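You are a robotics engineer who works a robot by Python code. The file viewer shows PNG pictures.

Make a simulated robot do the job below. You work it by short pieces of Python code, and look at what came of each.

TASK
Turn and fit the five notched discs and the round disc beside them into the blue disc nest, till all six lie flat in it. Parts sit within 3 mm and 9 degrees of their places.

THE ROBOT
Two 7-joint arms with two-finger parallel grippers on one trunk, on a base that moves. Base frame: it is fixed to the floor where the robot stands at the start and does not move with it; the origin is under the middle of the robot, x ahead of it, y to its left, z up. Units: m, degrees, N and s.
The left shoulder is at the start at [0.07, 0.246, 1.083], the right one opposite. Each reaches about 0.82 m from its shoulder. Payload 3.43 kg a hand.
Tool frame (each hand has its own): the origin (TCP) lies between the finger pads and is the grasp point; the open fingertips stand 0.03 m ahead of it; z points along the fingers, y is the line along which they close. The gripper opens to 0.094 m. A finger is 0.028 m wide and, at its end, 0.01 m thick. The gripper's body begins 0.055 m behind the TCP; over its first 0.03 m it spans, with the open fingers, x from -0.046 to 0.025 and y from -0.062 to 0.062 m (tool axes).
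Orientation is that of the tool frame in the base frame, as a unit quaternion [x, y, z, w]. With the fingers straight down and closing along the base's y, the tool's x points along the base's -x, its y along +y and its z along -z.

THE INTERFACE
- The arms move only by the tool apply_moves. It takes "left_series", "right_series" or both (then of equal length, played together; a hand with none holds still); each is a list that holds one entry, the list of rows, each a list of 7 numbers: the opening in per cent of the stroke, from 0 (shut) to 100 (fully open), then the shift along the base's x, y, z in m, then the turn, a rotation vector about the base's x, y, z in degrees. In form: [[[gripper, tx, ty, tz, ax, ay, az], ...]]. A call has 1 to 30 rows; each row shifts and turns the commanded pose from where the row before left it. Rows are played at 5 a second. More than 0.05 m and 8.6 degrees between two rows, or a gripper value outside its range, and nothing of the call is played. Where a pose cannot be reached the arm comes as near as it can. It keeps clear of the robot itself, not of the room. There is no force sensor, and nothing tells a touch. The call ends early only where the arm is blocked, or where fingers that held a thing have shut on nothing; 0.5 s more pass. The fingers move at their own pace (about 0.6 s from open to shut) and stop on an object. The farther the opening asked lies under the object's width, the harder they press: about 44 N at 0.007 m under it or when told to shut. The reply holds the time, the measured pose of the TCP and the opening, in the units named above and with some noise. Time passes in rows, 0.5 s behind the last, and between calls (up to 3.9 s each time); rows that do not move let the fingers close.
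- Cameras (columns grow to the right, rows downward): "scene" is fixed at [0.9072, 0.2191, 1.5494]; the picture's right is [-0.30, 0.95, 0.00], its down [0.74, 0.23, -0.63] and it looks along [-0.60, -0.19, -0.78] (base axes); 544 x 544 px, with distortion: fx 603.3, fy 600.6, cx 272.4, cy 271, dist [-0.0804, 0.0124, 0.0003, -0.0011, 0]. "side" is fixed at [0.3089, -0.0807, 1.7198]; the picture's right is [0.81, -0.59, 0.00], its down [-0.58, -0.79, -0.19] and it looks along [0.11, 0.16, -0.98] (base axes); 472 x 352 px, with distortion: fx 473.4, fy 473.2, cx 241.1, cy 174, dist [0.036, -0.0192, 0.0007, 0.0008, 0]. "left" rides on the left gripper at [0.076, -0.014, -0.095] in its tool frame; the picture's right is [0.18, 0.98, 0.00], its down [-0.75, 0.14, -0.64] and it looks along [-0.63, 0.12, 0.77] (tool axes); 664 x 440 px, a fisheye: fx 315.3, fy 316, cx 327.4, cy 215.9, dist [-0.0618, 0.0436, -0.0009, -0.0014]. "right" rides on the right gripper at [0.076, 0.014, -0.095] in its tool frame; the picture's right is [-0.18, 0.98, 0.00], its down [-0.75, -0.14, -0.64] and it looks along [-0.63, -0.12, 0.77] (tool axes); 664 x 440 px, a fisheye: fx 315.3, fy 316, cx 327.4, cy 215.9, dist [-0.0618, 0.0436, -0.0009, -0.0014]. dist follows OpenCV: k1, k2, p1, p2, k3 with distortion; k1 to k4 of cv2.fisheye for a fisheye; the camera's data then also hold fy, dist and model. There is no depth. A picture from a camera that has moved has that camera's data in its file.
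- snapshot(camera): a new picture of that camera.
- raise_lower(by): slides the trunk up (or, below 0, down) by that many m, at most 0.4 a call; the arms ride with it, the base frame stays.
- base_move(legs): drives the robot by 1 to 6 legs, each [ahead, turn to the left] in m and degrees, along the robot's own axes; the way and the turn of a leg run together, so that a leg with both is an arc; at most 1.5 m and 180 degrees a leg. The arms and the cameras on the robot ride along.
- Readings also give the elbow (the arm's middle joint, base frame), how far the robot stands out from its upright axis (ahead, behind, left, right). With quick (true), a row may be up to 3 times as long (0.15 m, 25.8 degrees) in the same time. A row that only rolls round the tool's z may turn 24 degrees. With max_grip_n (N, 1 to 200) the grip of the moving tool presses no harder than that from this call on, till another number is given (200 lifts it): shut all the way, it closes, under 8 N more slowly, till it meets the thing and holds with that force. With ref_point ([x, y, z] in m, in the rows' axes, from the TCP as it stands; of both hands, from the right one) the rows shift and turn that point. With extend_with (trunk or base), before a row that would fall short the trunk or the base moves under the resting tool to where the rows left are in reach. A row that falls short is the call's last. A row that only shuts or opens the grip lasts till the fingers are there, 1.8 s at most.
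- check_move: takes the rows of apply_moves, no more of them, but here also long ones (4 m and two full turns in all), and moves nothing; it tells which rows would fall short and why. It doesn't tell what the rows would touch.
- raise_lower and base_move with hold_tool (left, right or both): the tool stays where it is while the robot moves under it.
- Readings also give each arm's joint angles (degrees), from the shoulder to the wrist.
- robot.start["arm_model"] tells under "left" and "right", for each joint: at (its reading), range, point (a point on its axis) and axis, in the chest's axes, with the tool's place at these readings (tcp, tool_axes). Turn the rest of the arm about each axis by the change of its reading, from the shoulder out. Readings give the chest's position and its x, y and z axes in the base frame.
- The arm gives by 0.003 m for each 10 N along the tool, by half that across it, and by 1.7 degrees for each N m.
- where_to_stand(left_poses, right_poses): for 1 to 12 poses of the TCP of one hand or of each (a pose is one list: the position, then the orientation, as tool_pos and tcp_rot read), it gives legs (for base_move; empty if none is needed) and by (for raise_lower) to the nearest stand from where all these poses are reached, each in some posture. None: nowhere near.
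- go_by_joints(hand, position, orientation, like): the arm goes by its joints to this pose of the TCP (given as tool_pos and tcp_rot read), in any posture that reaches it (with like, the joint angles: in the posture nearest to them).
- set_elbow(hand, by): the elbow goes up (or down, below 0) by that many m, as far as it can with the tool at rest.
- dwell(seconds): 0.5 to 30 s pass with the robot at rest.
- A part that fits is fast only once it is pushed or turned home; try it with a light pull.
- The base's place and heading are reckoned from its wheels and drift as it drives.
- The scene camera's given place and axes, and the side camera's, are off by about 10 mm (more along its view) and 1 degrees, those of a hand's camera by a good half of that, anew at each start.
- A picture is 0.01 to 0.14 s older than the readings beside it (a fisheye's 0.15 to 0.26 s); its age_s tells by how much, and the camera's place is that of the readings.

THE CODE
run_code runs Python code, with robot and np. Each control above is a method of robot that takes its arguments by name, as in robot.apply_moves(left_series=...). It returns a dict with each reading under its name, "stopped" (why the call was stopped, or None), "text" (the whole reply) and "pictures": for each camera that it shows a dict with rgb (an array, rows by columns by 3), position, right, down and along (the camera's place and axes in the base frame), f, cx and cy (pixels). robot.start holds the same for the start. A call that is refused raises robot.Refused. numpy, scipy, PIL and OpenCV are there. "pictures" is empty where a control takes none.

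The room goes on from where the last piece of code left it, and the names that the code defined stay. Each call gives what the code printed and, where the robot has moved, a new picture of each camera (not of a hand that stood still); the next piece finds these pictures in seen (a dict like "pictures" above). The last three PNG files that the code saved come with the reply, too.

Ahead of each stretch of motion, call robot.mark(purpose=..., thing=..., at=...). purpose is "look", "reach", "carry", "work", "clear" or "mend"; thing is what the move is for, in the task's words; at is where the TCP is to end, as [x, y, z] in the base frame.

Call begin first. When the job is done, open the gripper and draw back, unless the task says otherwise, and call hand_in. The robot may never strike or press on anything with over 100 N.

Request:
begin()

```text
The code runs in /workdir/runs/start0.
time: 0.0
left_tool_pos: [0.5038, 0.3009, 1.0625]
left_tcp_rot: [0.0, 1.0, 0.0, -0.001]
left_finger_gap: 0.094
left_joint angles: [161.7, -2.9, -11.0, 94.4, 29.7, -80.8, 11.0]
left_elbow: [0.19, 0.237, 1.3502]
right_tool_pos: [0.3935, -0.1602, 1.1342]
right_tcp_rot: [-0.001, 1.0, 0.001, 0.0]
right_finger_gap: 0.0939
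right_joint angles: [169.6, 31.0, 39.6, 109.1, 0.8, -101.2, 74.7]
right_elbow: [0.1406, -0.3789, 1.3338]
trunk travel left (down, up): [-0.663, 0.177]
robot x, y, heading: [0.0033, 0.0015, 0.1]
stands out: [0.551, 0.272, 0.363, 0.456]
chest position: [0.001, -0.0004, 1.0823]
chest axes: [[1.0, 0.0, -0.0001], [0.0, 1.0, 0.0], [0.0001, 0.0, 1.0]]
at 0 s; pictures: scene, right, left, side
```

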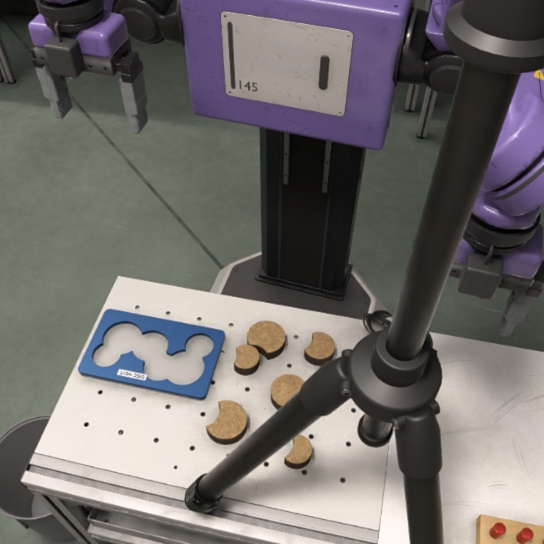

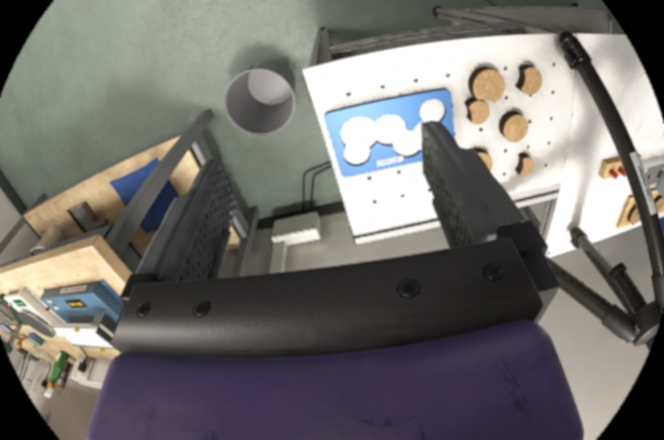

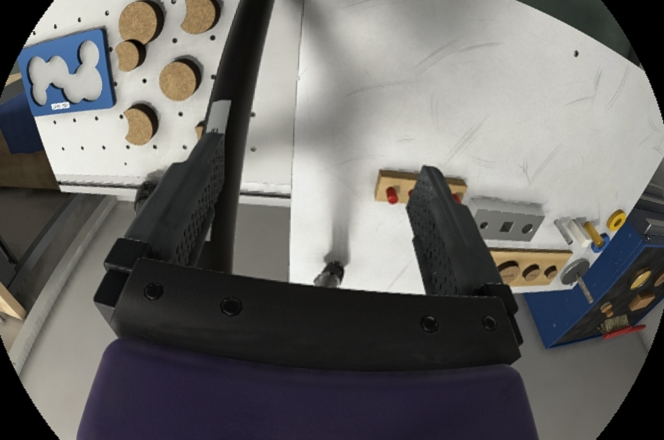

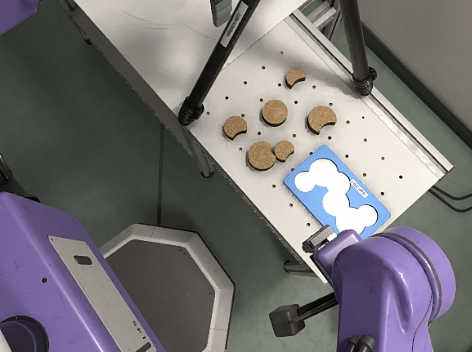

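```python
import cv2, json
from PIL import Image
S=robot.start
print(S.keys())
print(S['text'])
for k,p in S['pictures'].items():
    print(k,{a:(b if a!='rgb' else b.shape) for a,b in p.items()})
print(S['arm_model'])
def crop(rgb,x0,y0,x1,y1,s,name):
    im=cv2.resize(rgb[y0:y1,x0:x1],None,fx=s,fy=s,interpolation=cv2.INTER_CUBIC)
    Image.fromarray(im).save(name)
P=S['pictures']
crop(P['scene']['rgb'],60,280,360,490,4,'a.png')
crop(P['side']['rgb'],200,50,410,260,5,'b.png')
crop(P['right']['rgb'],310,40,570,200,4,'c.png')
```

```text
dict_keys(['stopped', 'text', 'time', 'left_tool_pos', 'left_tcp_rot', 'left_finger_gap', 'left_joint angles', 'left_elbow', 'right_tool_pos', 'right_tcp_rot', 'right_finger_gap', 'right_joint angles', 'right_elbow', 'trunk travel left (down, up)', 'robot x, y, heading', 'stands out', 'chest position', 'chest axes', 'pictures', 'arm_model'])
time: 0.0
left_tool_pos: [0.5038, 0.3009, 1.0625]
left_tcp_rot: [0.0, 1.0, 0.0, -0.001]
left_finger_gap: 0.094
left_joint angles: [161.7, -2.9, -11.0, 94.4, 29.7, -80.8, 11.0]
left_elbow: [0.19, 0.237, 1.3502]
right_tool_pos: [0.3935, -0.1602, 1.1342]
right_tcp_rot: [-0.001, 1.0, 0.001, 0.0]
right_finger_gap: 0.0939
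right_joint angles: [169.6, 31.0, 39.6, 109.1, 0.8, -101.2, 74.7]
right_elbow: [0.1406, -0.3789, 1.3338]
trunk travel left (down, up): [-0.663, 0.177]
robot x, y, heading: [0.0033, 0.0015, 0.1]
stands out: [0.551, 0.272, 0.363, 0.456]
chest position: [0.001, -0.0004, 1.0823]
chest axes: [[1.0, 0.0, -0.0001], [0.0, 1.0, 0.0], [0.0001, 0.0, 1.0]]
scene {'position': array([0.9072, 0.2191, 1.5494]), 'right': array([-0.3012,  0.9536,  0.    ]), 'down': array([ 0.7391,  0.2335, -0.6318]), 'along': array([-0.6025, -0.1903, -0.7751]), 'f': 603.3, 'cx': 272.4, 'cy': 271.0, 'fy': 600.6, 'dist': array([-0.0804,  0.0124,  0.0003, -0.0011,  0.    ]), 'model': 'radial', 'age_s': 0.066, 'rgb': (544, 544, 3)}
right {'position': array([ 0.316 , -0.146 ,  1.2293]), 'right': array([0.1823, 0.9832, 0.0025]), 'down': array([ 0.753 , -0.1413,  0.6427]), 'along': array([ 0.6322, -0.1153, -0.7661]), 'f': 315.3, 'cx': 327.4, 'cy': 215.9, 'fy': 316.0, 'dist': array([-0.0618,  0.0436, -0.0009, -0.0014]), 'model': 'fisheye', 'age_s': 0.239, 'rgb': (440, 664, 3)}
left {'position': array([0.4266, 0.2882, 1.1583]), 'right': array([-1.856e-01,  9.826e-01,  2.000e-04]), 'down': array([0.7532, 0.1421, 0.6423]), 'along': array([ 0.6311,  0.1193, -0.7665]), 'f': 315.3, 'cx': 327.4, 'cy': 215.9, 'fy': 316.0, 'dist': array([-0.0618,  0.0436, -0.0009, -0.0014]), 'model': 'fisheye', 'age_s': 0.234, 'rgb': (440, 664, 3)}
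side {'position': array([ 0.3089, -0.0807,  1.7198]), 'right': array([ 0.8081, -0.589 ,  0.    ]), 'down': array([-0.5779, -0.7929, -0.1934]), 'along': array([ 0.1139,  0.1563, -0.9811]), 'f': 473.4, 'cx': 241.1, 'cy': 174.0, 'fy': 473.2, 'dist': array([ 0.036 , -0.0192,  0.0007,  0.0008,  0.    ]), 'model': 'radial', 'age_s': 0.124, 'rgb': (352, 472, 3)}
{'left': {'at': [161.74, -2.9, -11.02, 94.4, 29.66, -80.76, 10.96], 'range': [[-66.0, 170.0], [-23.0, 147.0], [-147.0, 147.0], [2.0, 144.0], [-164.0, 164.0], [-164.0, 164.0], [-172.0, 172.0]], 'point': [[0.0699, 0.1771, 0.0001], [0.0699, 0.2463, 0.0001], [0.097, 0.2419, 0.0825], [0.1882, 0.2373, 0.2658], [0.2968, 0.2571, 0.2536], [0.5034, 0.3012, 0.1694], [0.5034, 0.3012, 0.1144]], 'axis': [[0.0, -1.0, 0.0], [-0.9497, 0.0, 0.3132], [-0.3128, 0.0505, -0.9485], [-0.166, 0.9803, 0.107], [-0.9084, -0.1942, 0.3702], [-0.165, -0.8501, 0.5001], [-0.0004, 0.0, 1.0]], 'slides': [False, False, False, False, False, False, False], 'tcp': [0.5035, 0.3012, -0.0206], 'tool_axes': [[-1.0, 0.0001, -0.0004], [0.0001, 1.0, 0.0], [0.0004, 0.0, -1.0]]}, 'right': {'at': [169.6, 31.05, 39.55, 109.15, 0.77, -101.23, 74.74], 'range': [[-66.0, 170.0], [-23.0, 147.0], [-147.0, 147.0], [2.0, 144.0], [-164.0, 164.0], [-164.0, 164.0], [-172.0, 172.0]], 'point': [[0.0699, -0.1771, 0.0001], [0.0699, -0.2463, 0.0001], [0.0833, -0.2911, 0.0733], [0.1389, -0.3794, 0.2495], [0.2284, -0.3153, 0.2639], [0.3926, -0.1596, 0.2406], [0.3926, -0.1595, 0.1856]], 'axis': [[0.0, -1.0, 0.0], [0.9836, 0.0, -0.1804], [0.1546, -0.5157, 0.8427], [-0.5546, 0.6606, 0.506], [0.7217, 0.6845, -0.1027], [0.8364, -0.226, -0.4994], [0.0012, 0.001, -1.0]], 'slides': [False, False, False, False, False, False, False], 'tcp': [0.3928, -0.1594, 0.0506], 'tool_axes': [[-1.0, -0.0016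, -0.0012], [-0.0016, 1.0, 0.001], [0.0012, 0.001, -1.0]]}}
at 0 s; pictures: a.png, b.png, c.png
```

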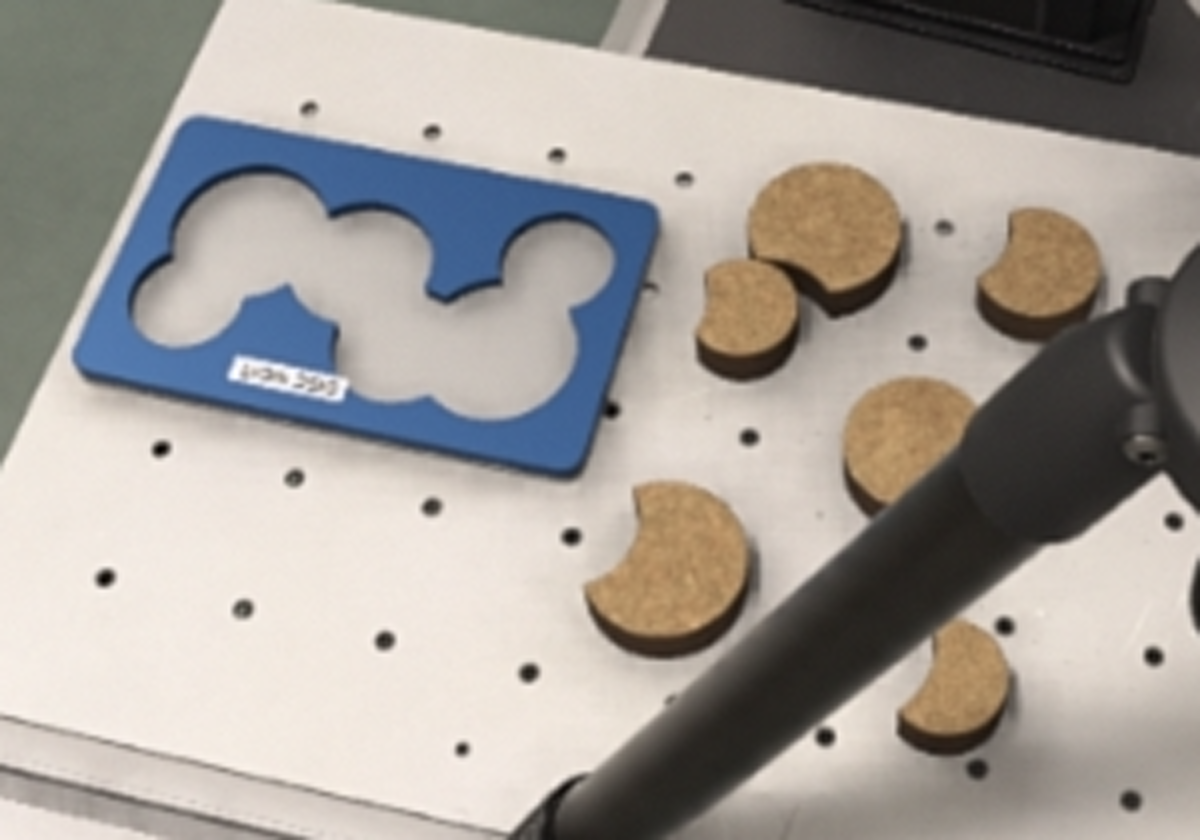

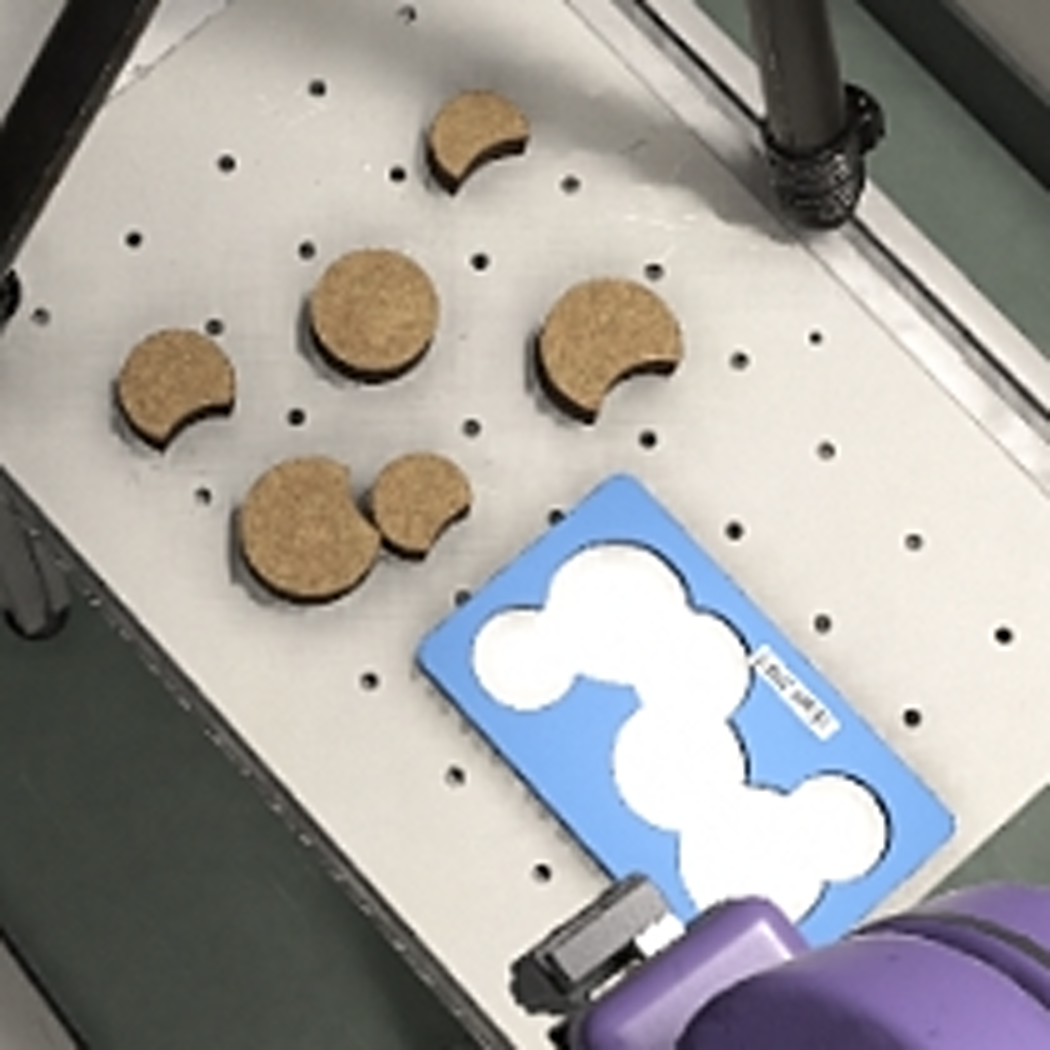

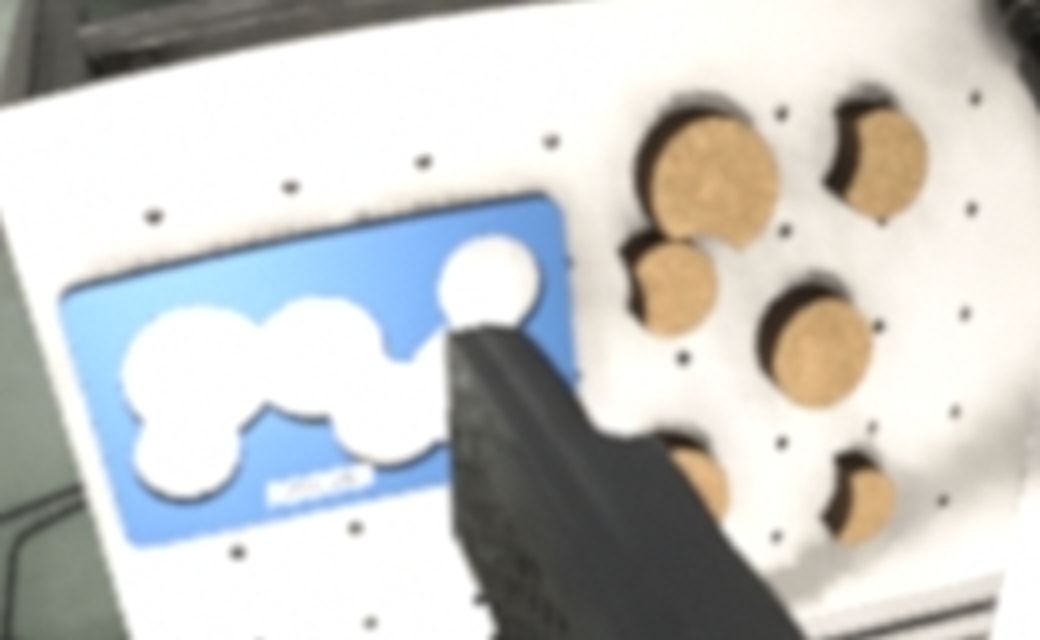

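```python
from scipy.spatial.transform import Rotation as Rot
from scipy.optimize import least_squares
def snap(cam,n=8):
    acc=[];ps=[]
    for i in range(n):
        r=robot.snapshot(camera=cam); p=r['pictures'][cam]; acc.append(p['rgb'].astype(np.float32)); ps.append(p)
    q=dict(ps[-1]); q['f32']=np.mean(acc,0); q['rgb']=np.clip(q['f32']+.5,0,255).astype(np.uint8)
    for k in ['position','right','down','along']: q[k]=np.mean([p[k] for p in ps],0)
    q['reply']={k:v for k,v in r.items() if k not in('pictures',)}
    return q
r=robot.snapshot(camera='scene'); print(r['text'])
r=robot.snapshot(camera='scene'); print(r['text'])
```

```text
taken
taken
at 0 s; pictures: none, as the robot has not moved
```

```python
A0={c:snap(c,16) for c in ['scene','side','left','right']}
for c in A0: print(c,A0[c]['position'],A0[c]['along'])
crop(A0['scene']['rgb'],0,250,544,544,2.5,'a.png')
crop(A0['side']['rgb'],150,0,472,300,4,'b.png')
crop(A0['left']['rgb'],0,0,350,300,4,'c.png')
```

```text
scene [0.9072 0.2191 1.5494] [-0.6025 -0.1903 -0.7751]
side [ 0.3089 -0.0807  1.7198] [ 0.1139  0.1563 -0.9811]
left [0.4266 0.2882 1.1583] [ 0.6311  0.1193 -0.7665]
right [ 0.316  -0.146   1.2293] [ 0.6322 -0.1153 -0.7661]
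at 0 s; pictures: a.png, b.png, c.png
```

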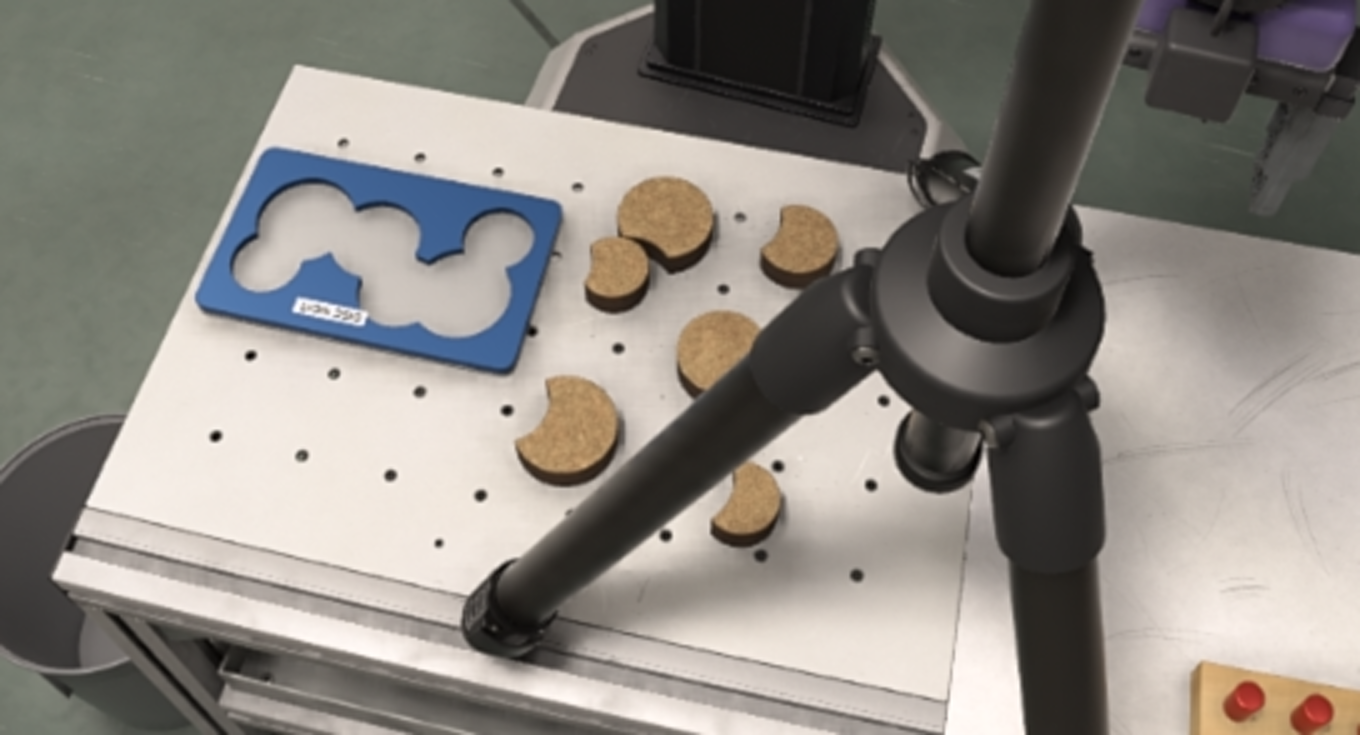

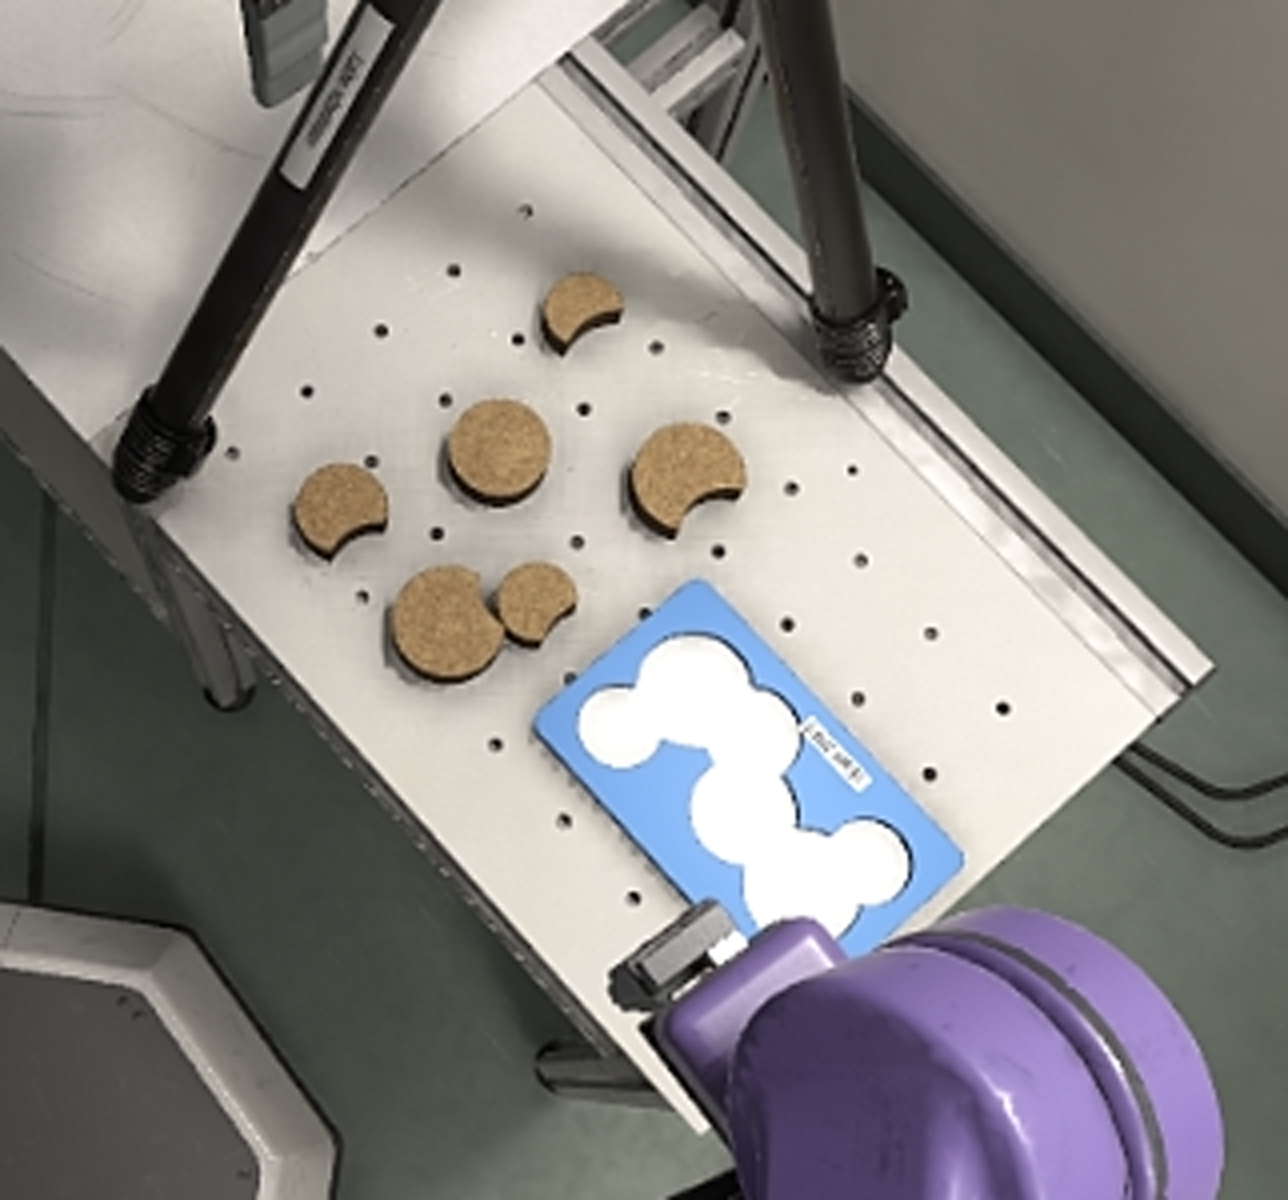

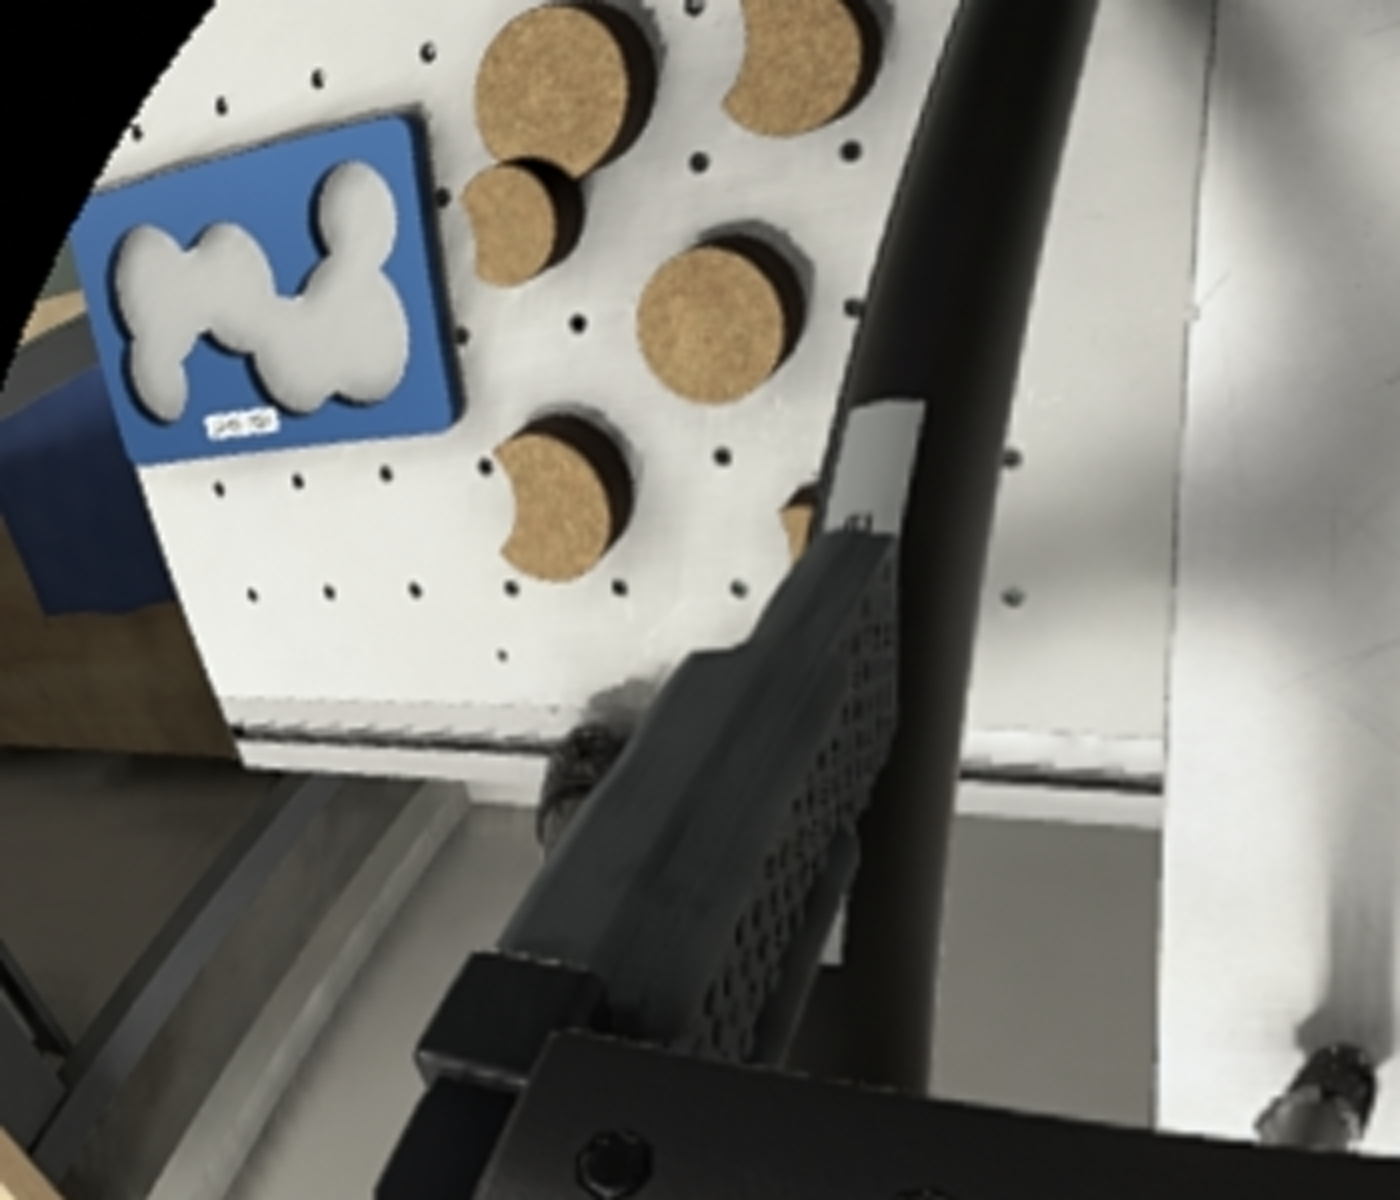

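```python
def camR(p):
    R=np.array([p['right'],p['down'],p['along']]).T
    u,s,v=np.linalg.svd(R); return u@v
def proj(p,X,R=None,t=None):
    if R is None: R=p.get('R',None) if 'R' in p else camR(p)
    if t is None: t=p.get('t',p['position'])
    X=np.atleast_2d(X); c=(X-t)@R
    d=p['dist']
    if p['model']=='fisheye':
        r=np.hypot(c[:,0],c[:,1]); th=np.arctan2(r,c[:,2])
        td=th*(1+d[0]*th**2+d[1]*th**4+d[2]*th**6+d[3]*th**8)
        s=td/np.maximum(r,1e-12); x=c[:,0]*s;y=c[:,1]*s
    else:
        a=c[:,0]/c[:,2];b=c[:,1]/c[:,2];r2=a*a+b*b
        k=1+d[0]*r2+d[1]*r2**2+d[4]*r2**3
        x=a*k+2*d[2]*a*b+d[3]*(r2+2*a*a); y=b*k+d[2]*(r2+2*b*b)+2*d[3]*a*b
    return np.c_[p['f']*x+p['cx'],p['fy']*y+p['cy']]
def rays(p,uv,R=None):
    if R is None: R=p['R'] if 'R' in p else camR(p)
    uv=np.atleast_2d(np.array(uv,float)); K=np.array([[p['f'],0,p['cx']],[0,p['fy'],p['cy']],[0,0,1]])
    if p['model']=='fisheye':
        x=(uv[:,0]-p['cx'])/p['f'];y=(uv[:,1]-p['cy'])/p['fy'];td=np.hypot(x,y);th=td.copy();d=p['dist']
        for i in range(12):
            f=th*(1+d[0]*th**2+d[1]*th**4+d[2]*th**6+d[3]*th**8)-td
            th-=f/(1+3*d[0]*th**2+5*d[1]*th**4+7*d[2]*th**6+9*d[3]*th**8)
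        s=np.sin(th)/np.maximum(td,1e-12); c=np.c_[x*s,y*s,np.cos(th)]
    else:
        n=cv2.undistortPoints(uv.reshape(-1,1,2),K,np.array(p['dist'])).reshape(-1,2); c=np.c_[n,np.ones(len(n))]
        c/=np.linalg.norm(c,axis=1)[:,None]
    return c@R.T
def onz(p,uv,z):
    d=rays(p,uv); t=p.get('t',p['position']); return t+d*((z-t[2])/d[:,2])[:,None]
def tri(obs):
    Am=np.zeros((3,3));b=np.zeros(3)
    for p,uv in obs:
        d=rays(p,uv)[0];t=p.get('t',p['position']);M=np.eye(3)-np.outer(d,d);Am+=M;b+=M@t
    X=np.linalg.solve(Am,b); return X,[np.round(proj(p,X)[0]-uv,1) for p,uv in obs]
raw={'scene':((0,250,2.5),{(0,0):(343,143),(0,1):(420,157),(0,2):(498,172),(0,3):(578,187),(0,5):(740,217),(4,0):(215,436),(4,1):(302,455),(4,2):(391,475),(4,3):(481,495),(4,5):(665,536),(4,6):(761,555),(4,7):(856,575),(3,0):(250,355),(3,1):(334,373),(3,2):(420,392),(3,3):(507,410),(3,6):(778,466),(3,7):(870,485),(2,4):(618,348),(2,7):(883,401),(1,5):(723,289)}),
'side':((150,0,4),{(4,0):(1003,708),(4,1):(931,633),(4,2):(861,560),(4,3):(791,488),(4,4):(723,417),(4,5):(656,347),(3,0):(930,774),(3,1):(858,698),(3,2):(787,625),(3,3):(718,551),(3,5):(584,409),(3,6):(518,339),(3,7):(454,270),(2,4):(577,542),(2,6):(445,400),(2,7):(381,330),(1,5):(437,534),(1,7):(307,391),(0,1):(633,898),(0,2):(564,820),(0,3):(495,744),(0,5):(362,596),(0,7):(232,453)}),
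'left':((0,0,4),{(4,0):(252,595),(4,1):(329,592),(4,2):(415,590),(4,3):(511,588),(4,4):(619,587),(4,5):(739,588),(4,7):(1013,596),(3,0):(219,488),(3,1):(297,481),(3,2):(386,473),(3,5):(722,456),(2,4):(578,323),(1,5):(699,162),(1,6):(850,151),(0,1):(221,105),(0,2):(318,78),(0,3):(428,52)}),
'right':((310,40,4),{(0,0):(153,216),(0,1):(290,187),(0,2):(423,162),(0,3):(551,141),(0,5):(781,113),(0,7):(975,97),(1,5):(785,230),(1,7):(971,209),(2,4):(683,358),(2,7):(965,314),(3,0):(237,552),(3,1):(355,527),(3,5):(782,442),(3,6):(872,427),(3,7):(955,411),(4,1):(370,623),(4,5):(776,537),(4,7):(943,500)})}
def holec(p,uv,rad=4):
    g=p['f32'].mean(2); uv=np.array(uv,float)
    for it in range(3):
        x0,y0=int(round(uv[0])),int(round(uv[1])); R_=int(np.ceil(rad))+1
        if x0-R_<0 or y0-R_<0 or x0+R_>=g.shape[1] or y0+R_>=g.shape[0]: return None
        yy,xx=np.mgrid[y0-R_:y0+R_+1,x0-R_:x0+R_+1]; w=g[y0-R_:y0+R_+1,x0-R_:x0+R_+1]
        d=np.hypot(xx-uv[0],yy-uv[1]); bg=np.median(w[(d>rad-1)&(d<rad+1)])
        m=np.clip((bg-w)/bg-0.08,0,0.35)*(d<rad-.5)
        if m.sum()<1e-3: return None
        uv=np.array([(m*xx).sum(),(m*yy).sum()])/m.sum()
    return uv
H0={}
for c,((x0,y0,s),d) in raw.items():
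    H0[c]={k:holec(A0[c],(x0+(v[0]+.5)/s-.5,y0+(v[1]+.5)/s-.5)) for k,v in d.items()}
def gridpt(g,k):
    x,y,z,a,s=g; i,j=k
    return np.array([x+s*(i*np.cos(a)-j*np.sin(a)),y+s*(i*np.sin(a)+j*np.cos(a)),z])
cams=list(H0)
def res(v):
    g=v[:5];out=[]
    for n,c in enumerate(cams):
        e=v[5+6*n:11+6*n];p=A0[c];R=Rot.from_rotvec(e[3:]).as_matrix()@camR(p);t=p['position']+e[:3]
        ks=list(H0[c]); out.append(((proj(p,np.array([gridpt(g,k) for k in ks]),R,t)-np.array([H0[c][k] for k in ks]))/0.2).ravel())
        f=1 if c in('scene','side') else .55
        out.append(e[:3]/(.007*f));out.append(e[3:]/(np.radians(.6)*f))
    return np.concatenate(out)
sol=least_squares(res,np.r_[.35,-.2,.8,0,.05,np.zeros(24)],x_scale=.01)
print(sol.x[:5],sol.cost,len(sol.fun)); cov=np.linalg.inv(sol.jac.T@sol.jac); print(np.sqrt(np.diag(cov))[:5])
for n,c in enumerate(cams):
    e=sol.x[5+6*n:11+6*n];p=A0[c];p['R']=Rot.from_rotvec(e[3:]).as_matrix()@camR(p);p['t']=p['position']+e[:3]
    ks=list(H0[c]);rr=proj(p,np.array([gridpt(sol.x[:5],k) for k in ks]))-np.array([H0[c][k] for k in ks])
    print(c,np.round(e[:3]*1000,1),np.round(np.degrees(e[3:]),2),rr.std())
G=sol.x[:5].copy()
```

```text
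[ 0.45981415 -0.13840727  0.79630986  0.08617975  0.04993946] 30.504178501329157 182
[0.00257416 0.00288645 0.00438764 0.00335714 0.00036066]
scene [ 1.8 -0.3  7.9] [ 0.35 -0.55 -0.19] 0.06702537504079094
side [-4.2 -0.7 -4.8] [ 0.18  0.13 -0.09] 0.07554240761673973
left [-2.1 -0.4 -0.5] [ 0.19 -0.16 -0.11] 0.08798056955064323
right [ 2.8  0.7 -0.4] [ 0.24 -0.06  0.11] 0.203649161130729
at 0 s; pictures: none, as the robot has not moved
```

```python
def px(c,u,v,o=None):
    x0,y0,s=o or raw[c][0]; return (A0[c],np.array([x0+(u+.5)/s-.5,y0+(v+.5)/s-.5]))
print('round',tri([px('side',500,445),px('left',711,325),px('right',822,352)]))
print('big',tri([px('side',448,622),px('scene',665,217),px('right',714,185)]))
print('cusp',tri([px('scene',331,253),px('side',804,829),px('right',268,400)]))
print('label',tri([px('scene',331,312),px('side',837,753),px('right',320,486),px('left',241,423)]))
def ortho(p,z,x0=.42,x1=.72,y0=-.2,y1=.24,res=.0004,key='f32'):
    xs=np.arange(x1,x0,-res);ys=np.arange(y1,y0,-res)
    YY,XX=np.meshgrid(ys,xs); uv=proj(p,np.c_[XX.ravel(),YY.ravel(),np.full(XX.size,z)]).reshape(*XX.shape,2).astype(np.float32)
    src=p[key] if key in p else p['rgb'].astype(np.float32)
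    return np.clip(cv2.remap(src,uv[...,0],uv[...,1],cv2.INTER_CUBIC),0,255).astype(np.uint8)
print('foot far',tri([px('scene',500,622),px('side',858,362),px('left',590,745)]))
print('foot near',tri([px('side',137,485),(A0['right'],np.array([568,40.]))]), onz(*px('side',137,485),.81))
print('foot3',onz(*px('left',1340,1065),.81))
```

```text
round (array([0.53619639, 0.12844834, 0.81343188]), [array([-0.2,  0.5]), array([0.3, 0.1]), array([0.1, 0.5])])
big (array([0.4618899 , 0.07144285, 0.81338124]), [array([-0.1,  0.2]), array([0.1, 0. ]), array([0. , 0.2])])
cusp (array([ 0.53869159, -0.10837982,  0.80370052]), [array([-0.6,  0.2]), array([-1.7, -0.2]), array([-0.8,  1.2])])
label (array([ 0.57540182, -0.09038457,  0.80753093]), [array([-0.7, -0. ]), array([-0.5, -0. ]), array([ 0.1, -0.1]), array([0.1, 0.2])])
foot far (array([0.70855876, 0.0608685 , 0.80582863]), [array([-2.9, -0.3]), array([-1.5, -0.1]), array([0.8, 0.8])])
foot near (array([0.38037774, 0.21574688, 0.82221015]), [array([ 0.7, -0.4]), array([ 0.1, -1. ])]) [[0.37972951 0.22000885 0.81      ]]
foot3 [[0.81860291 0.37482684 0.81      ]]
at 0 s; pictures: none, as the robot has not moved
```

```python
Image.fromarray(ortho(A0['scene'],.8055)).save('a.png')
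Image.fromarray(ortho(A0['side'],.8134)).save('b.png')
Image.fromarray(ortho(A0['left'],.8134)).save('c.png')
```

```text
at 0 s; pictures: a.png, b.png, c.png
```

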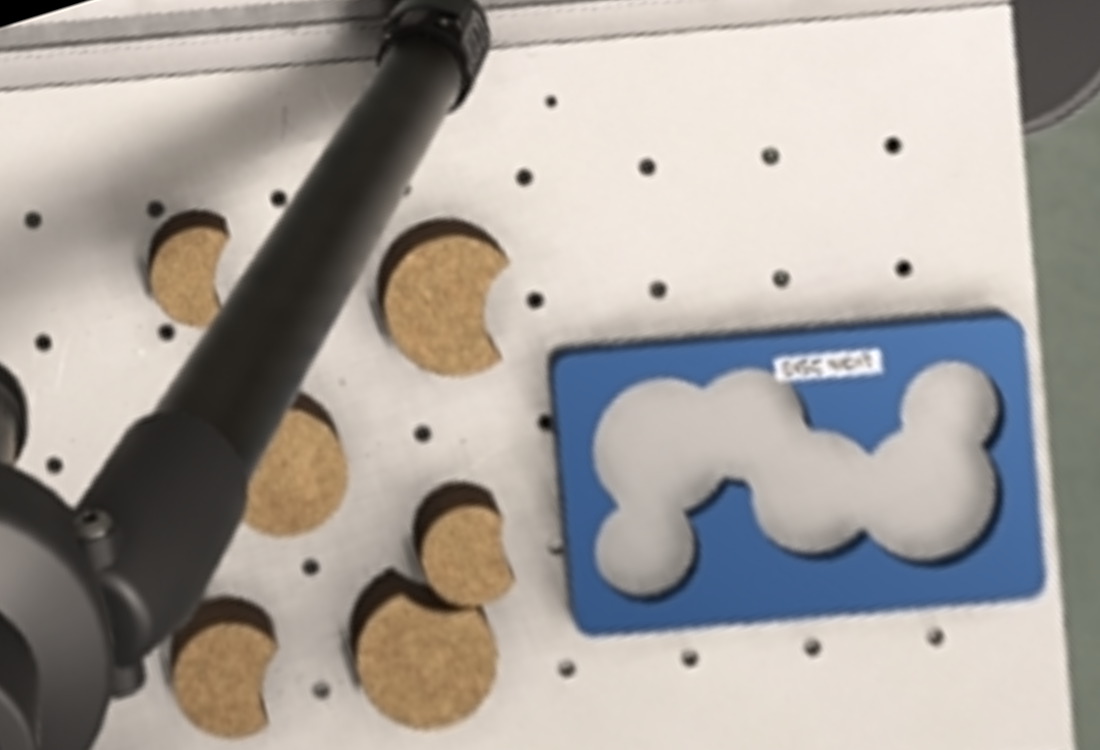

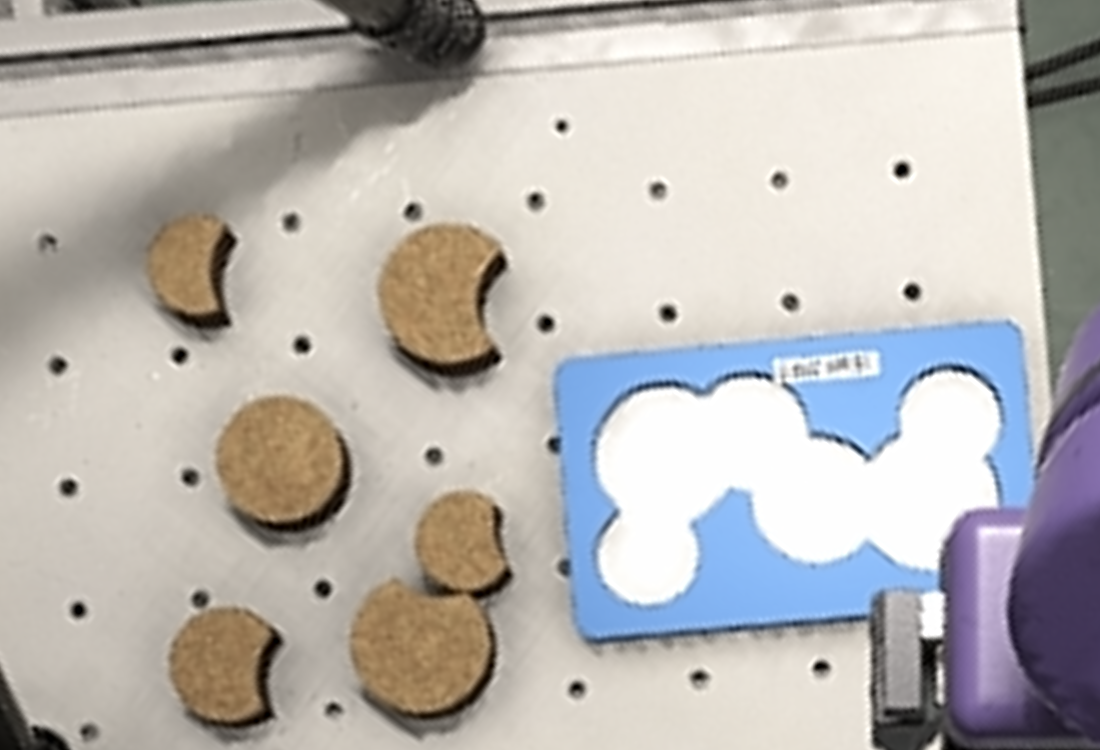

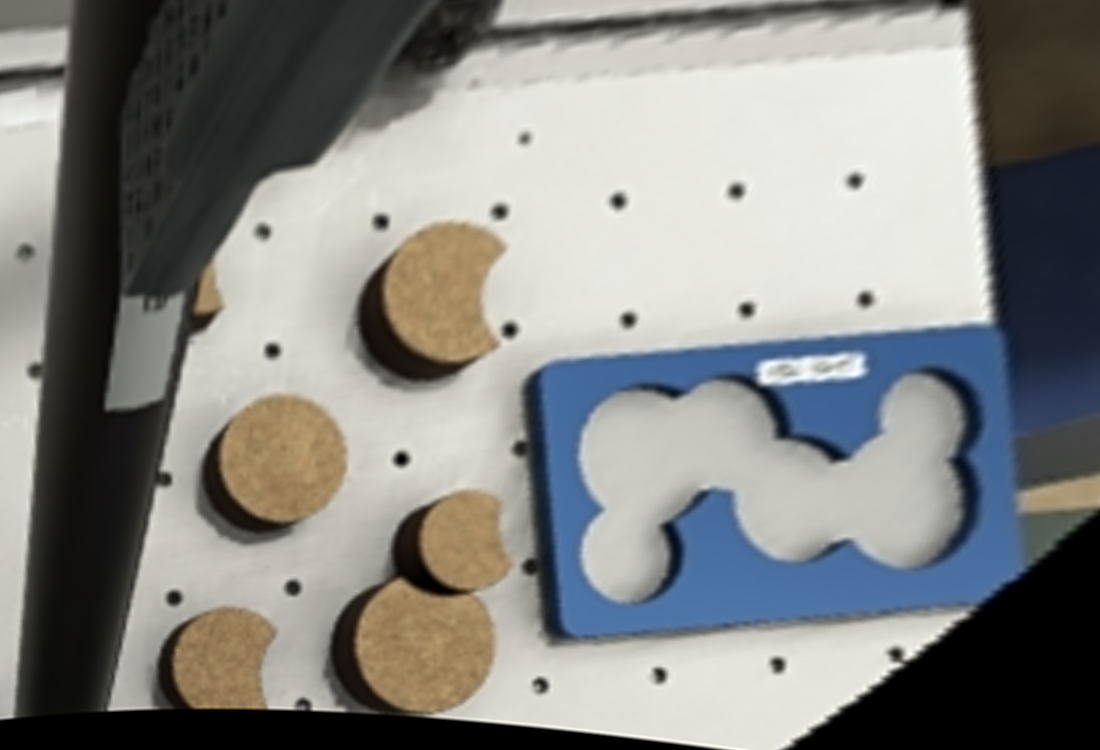

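```python
crop(A0['right']['rgb'],444,0,664,400,3,'a.png')
crop(A0['scene']['rgb'],0,0,544,544,2.2,'b.png')
crop(A0['side']['rgb'],0,0,472,352,2.6,'c.png')
```

```text
at 0 s; pictures: a.png, b.png, c.png
```

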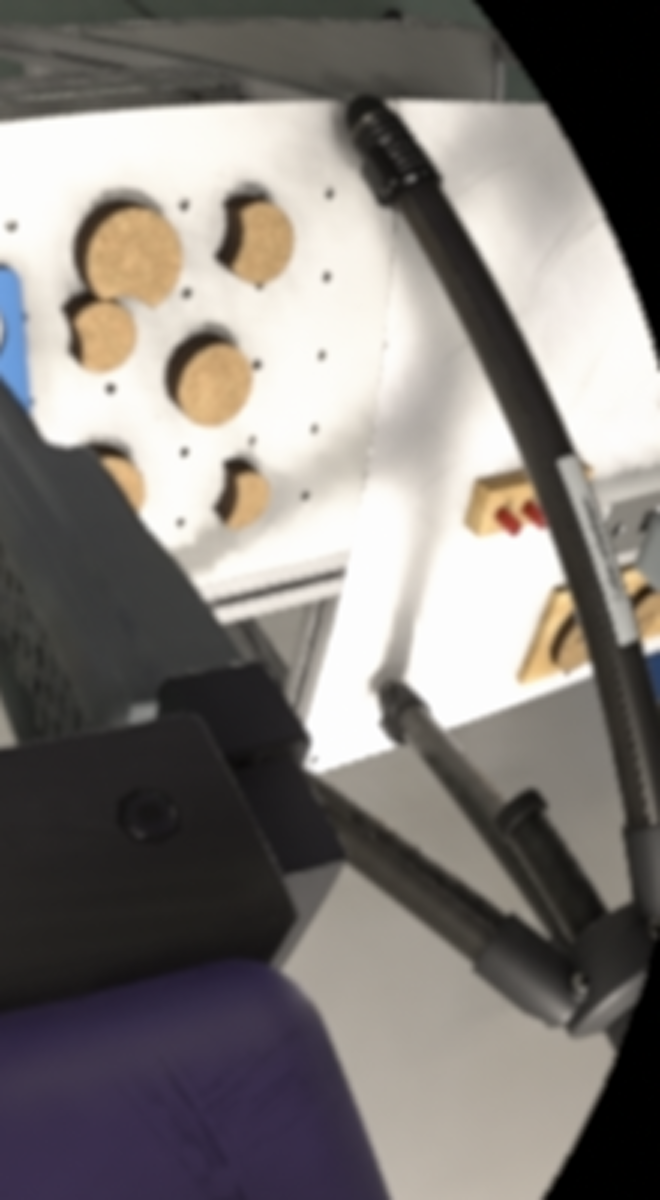

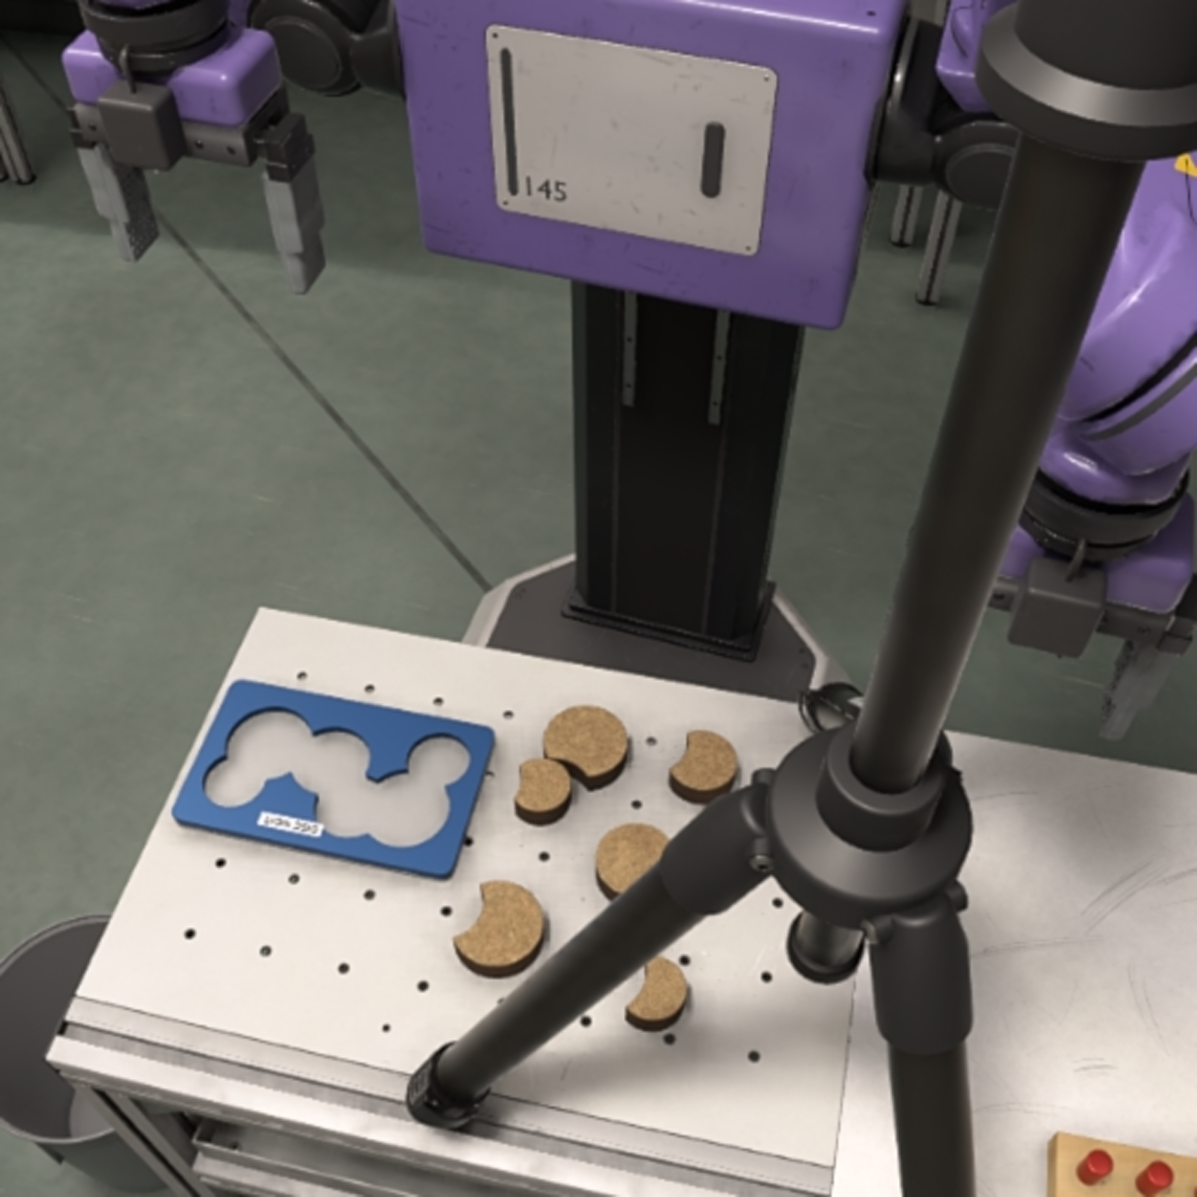

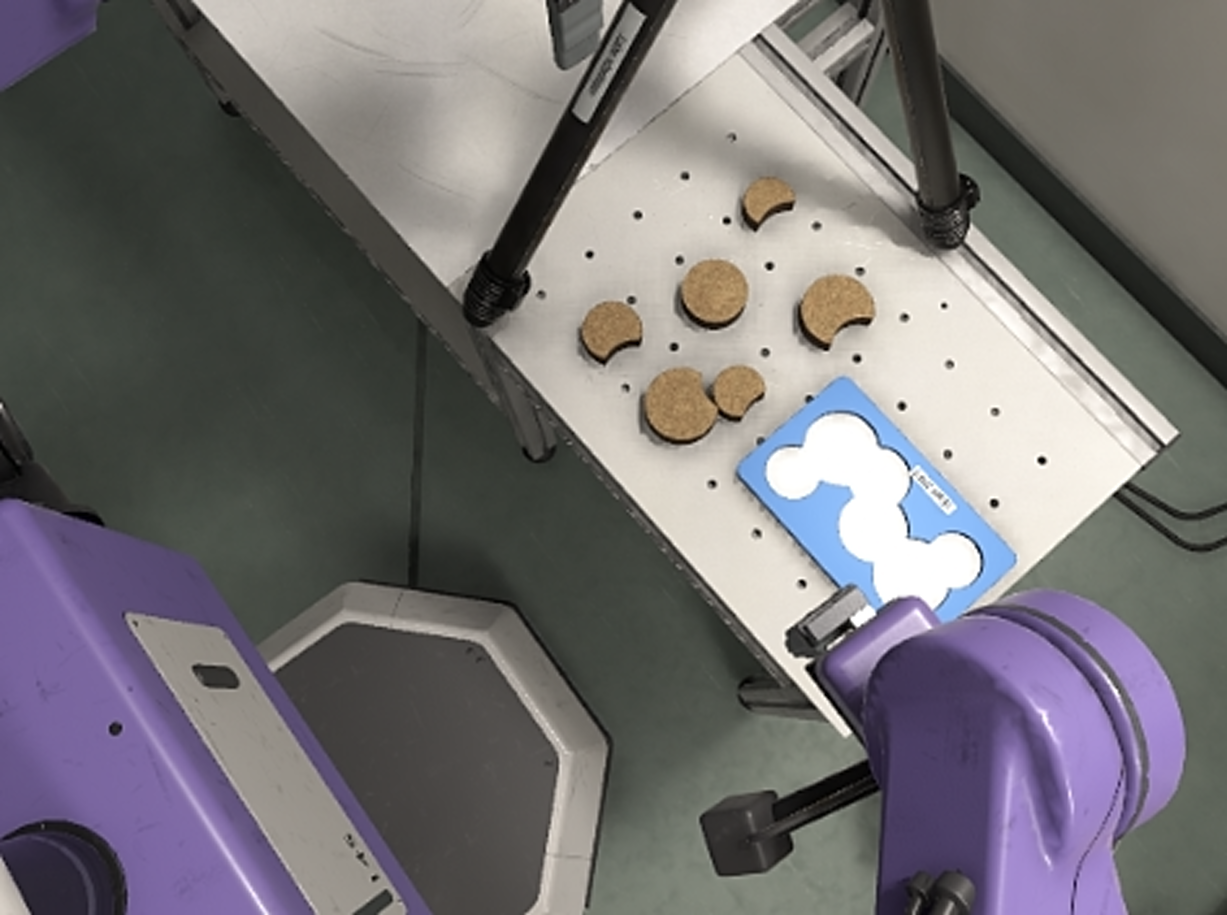

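```python
oR=(444,0,3);oS=(0,0,2.2);oD=(0,0,2.6)
print('col bottom',tri([px('scene',826,945,oS),px('right',521,812,oR)]))
print('hub',tri([px('scene',868,830,oS),px('right',615,985,oR)]))
print('legB sleeve',tri([px('scene',690,880,oS),px('right',492,942,oR)]))
def fitline(obs,z0,z1,init):
    def r(v):
        a=np.r_[v[:2],z0];b=np.r_[v[2:],z1];u=(b-a)/np.linalg.norm(b-a);o=[]
        for p,uv in obs:
            d=rays(p,uv)[0];n=np.cross(u,d);n/=np.linalg.norm(n);o.append((p['t']-a)@n)
        return o
    s=least_squares(r,init);print(np.round(s.fun*1000,1));return np.r_[s.x[:2],z0],np.r_[s.x[2:],z1]
LA=fitline([px('side',510,255,oD),px('side',650,0,oD),px('right',418,200,oR),px('right',545,455,oR),px('right',644,828,oR),px('left',1030,0),px('left',925,400)],.8,1.2,[.37,.21,.6,.25])
LB=fitline([px('side',938,195,oD),px('side',905,0,oD),px('scene',470,1070,oS),px('scene',690,880,oS),px('right',492,942,oR),px('right',340,822,oR)],.8,1.2,[.71,.05,.65,.22])
print(LA,LB)
```

```text
col bottom (array([0.66356963, 0.24296503, 1.04109255]), [array([ 1. , -0.6]), array([-0.6,  0.2])])
hub (array([0.66793214, 0.24268676, 1.14638274]), [array([-0.3,  0.2]), array([ 0.2, -0. ])])
legB sleeve (array([0.67771439, 0.18687339, 1.09668505]), [array([ 3.2, -1.6]), array([-1.8,  0.7])])
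[ 0.3  0.8 -0.8  0.7 -0.8  0.1 -0.6]
[ 0.1 -1.5  0.1  0.2  0.6  0.8]
(array([0.37474599, 0.22167616, 0.8       ]), array([0.6832757 , 0.26077164, 1.2       ])) (array([0.71162242, 0.0593931 , 0.8       ]), array([0.66311054, 0.23201581, 1.2       ]))
at 0 s; pictures: none, as the robot has not moved
```

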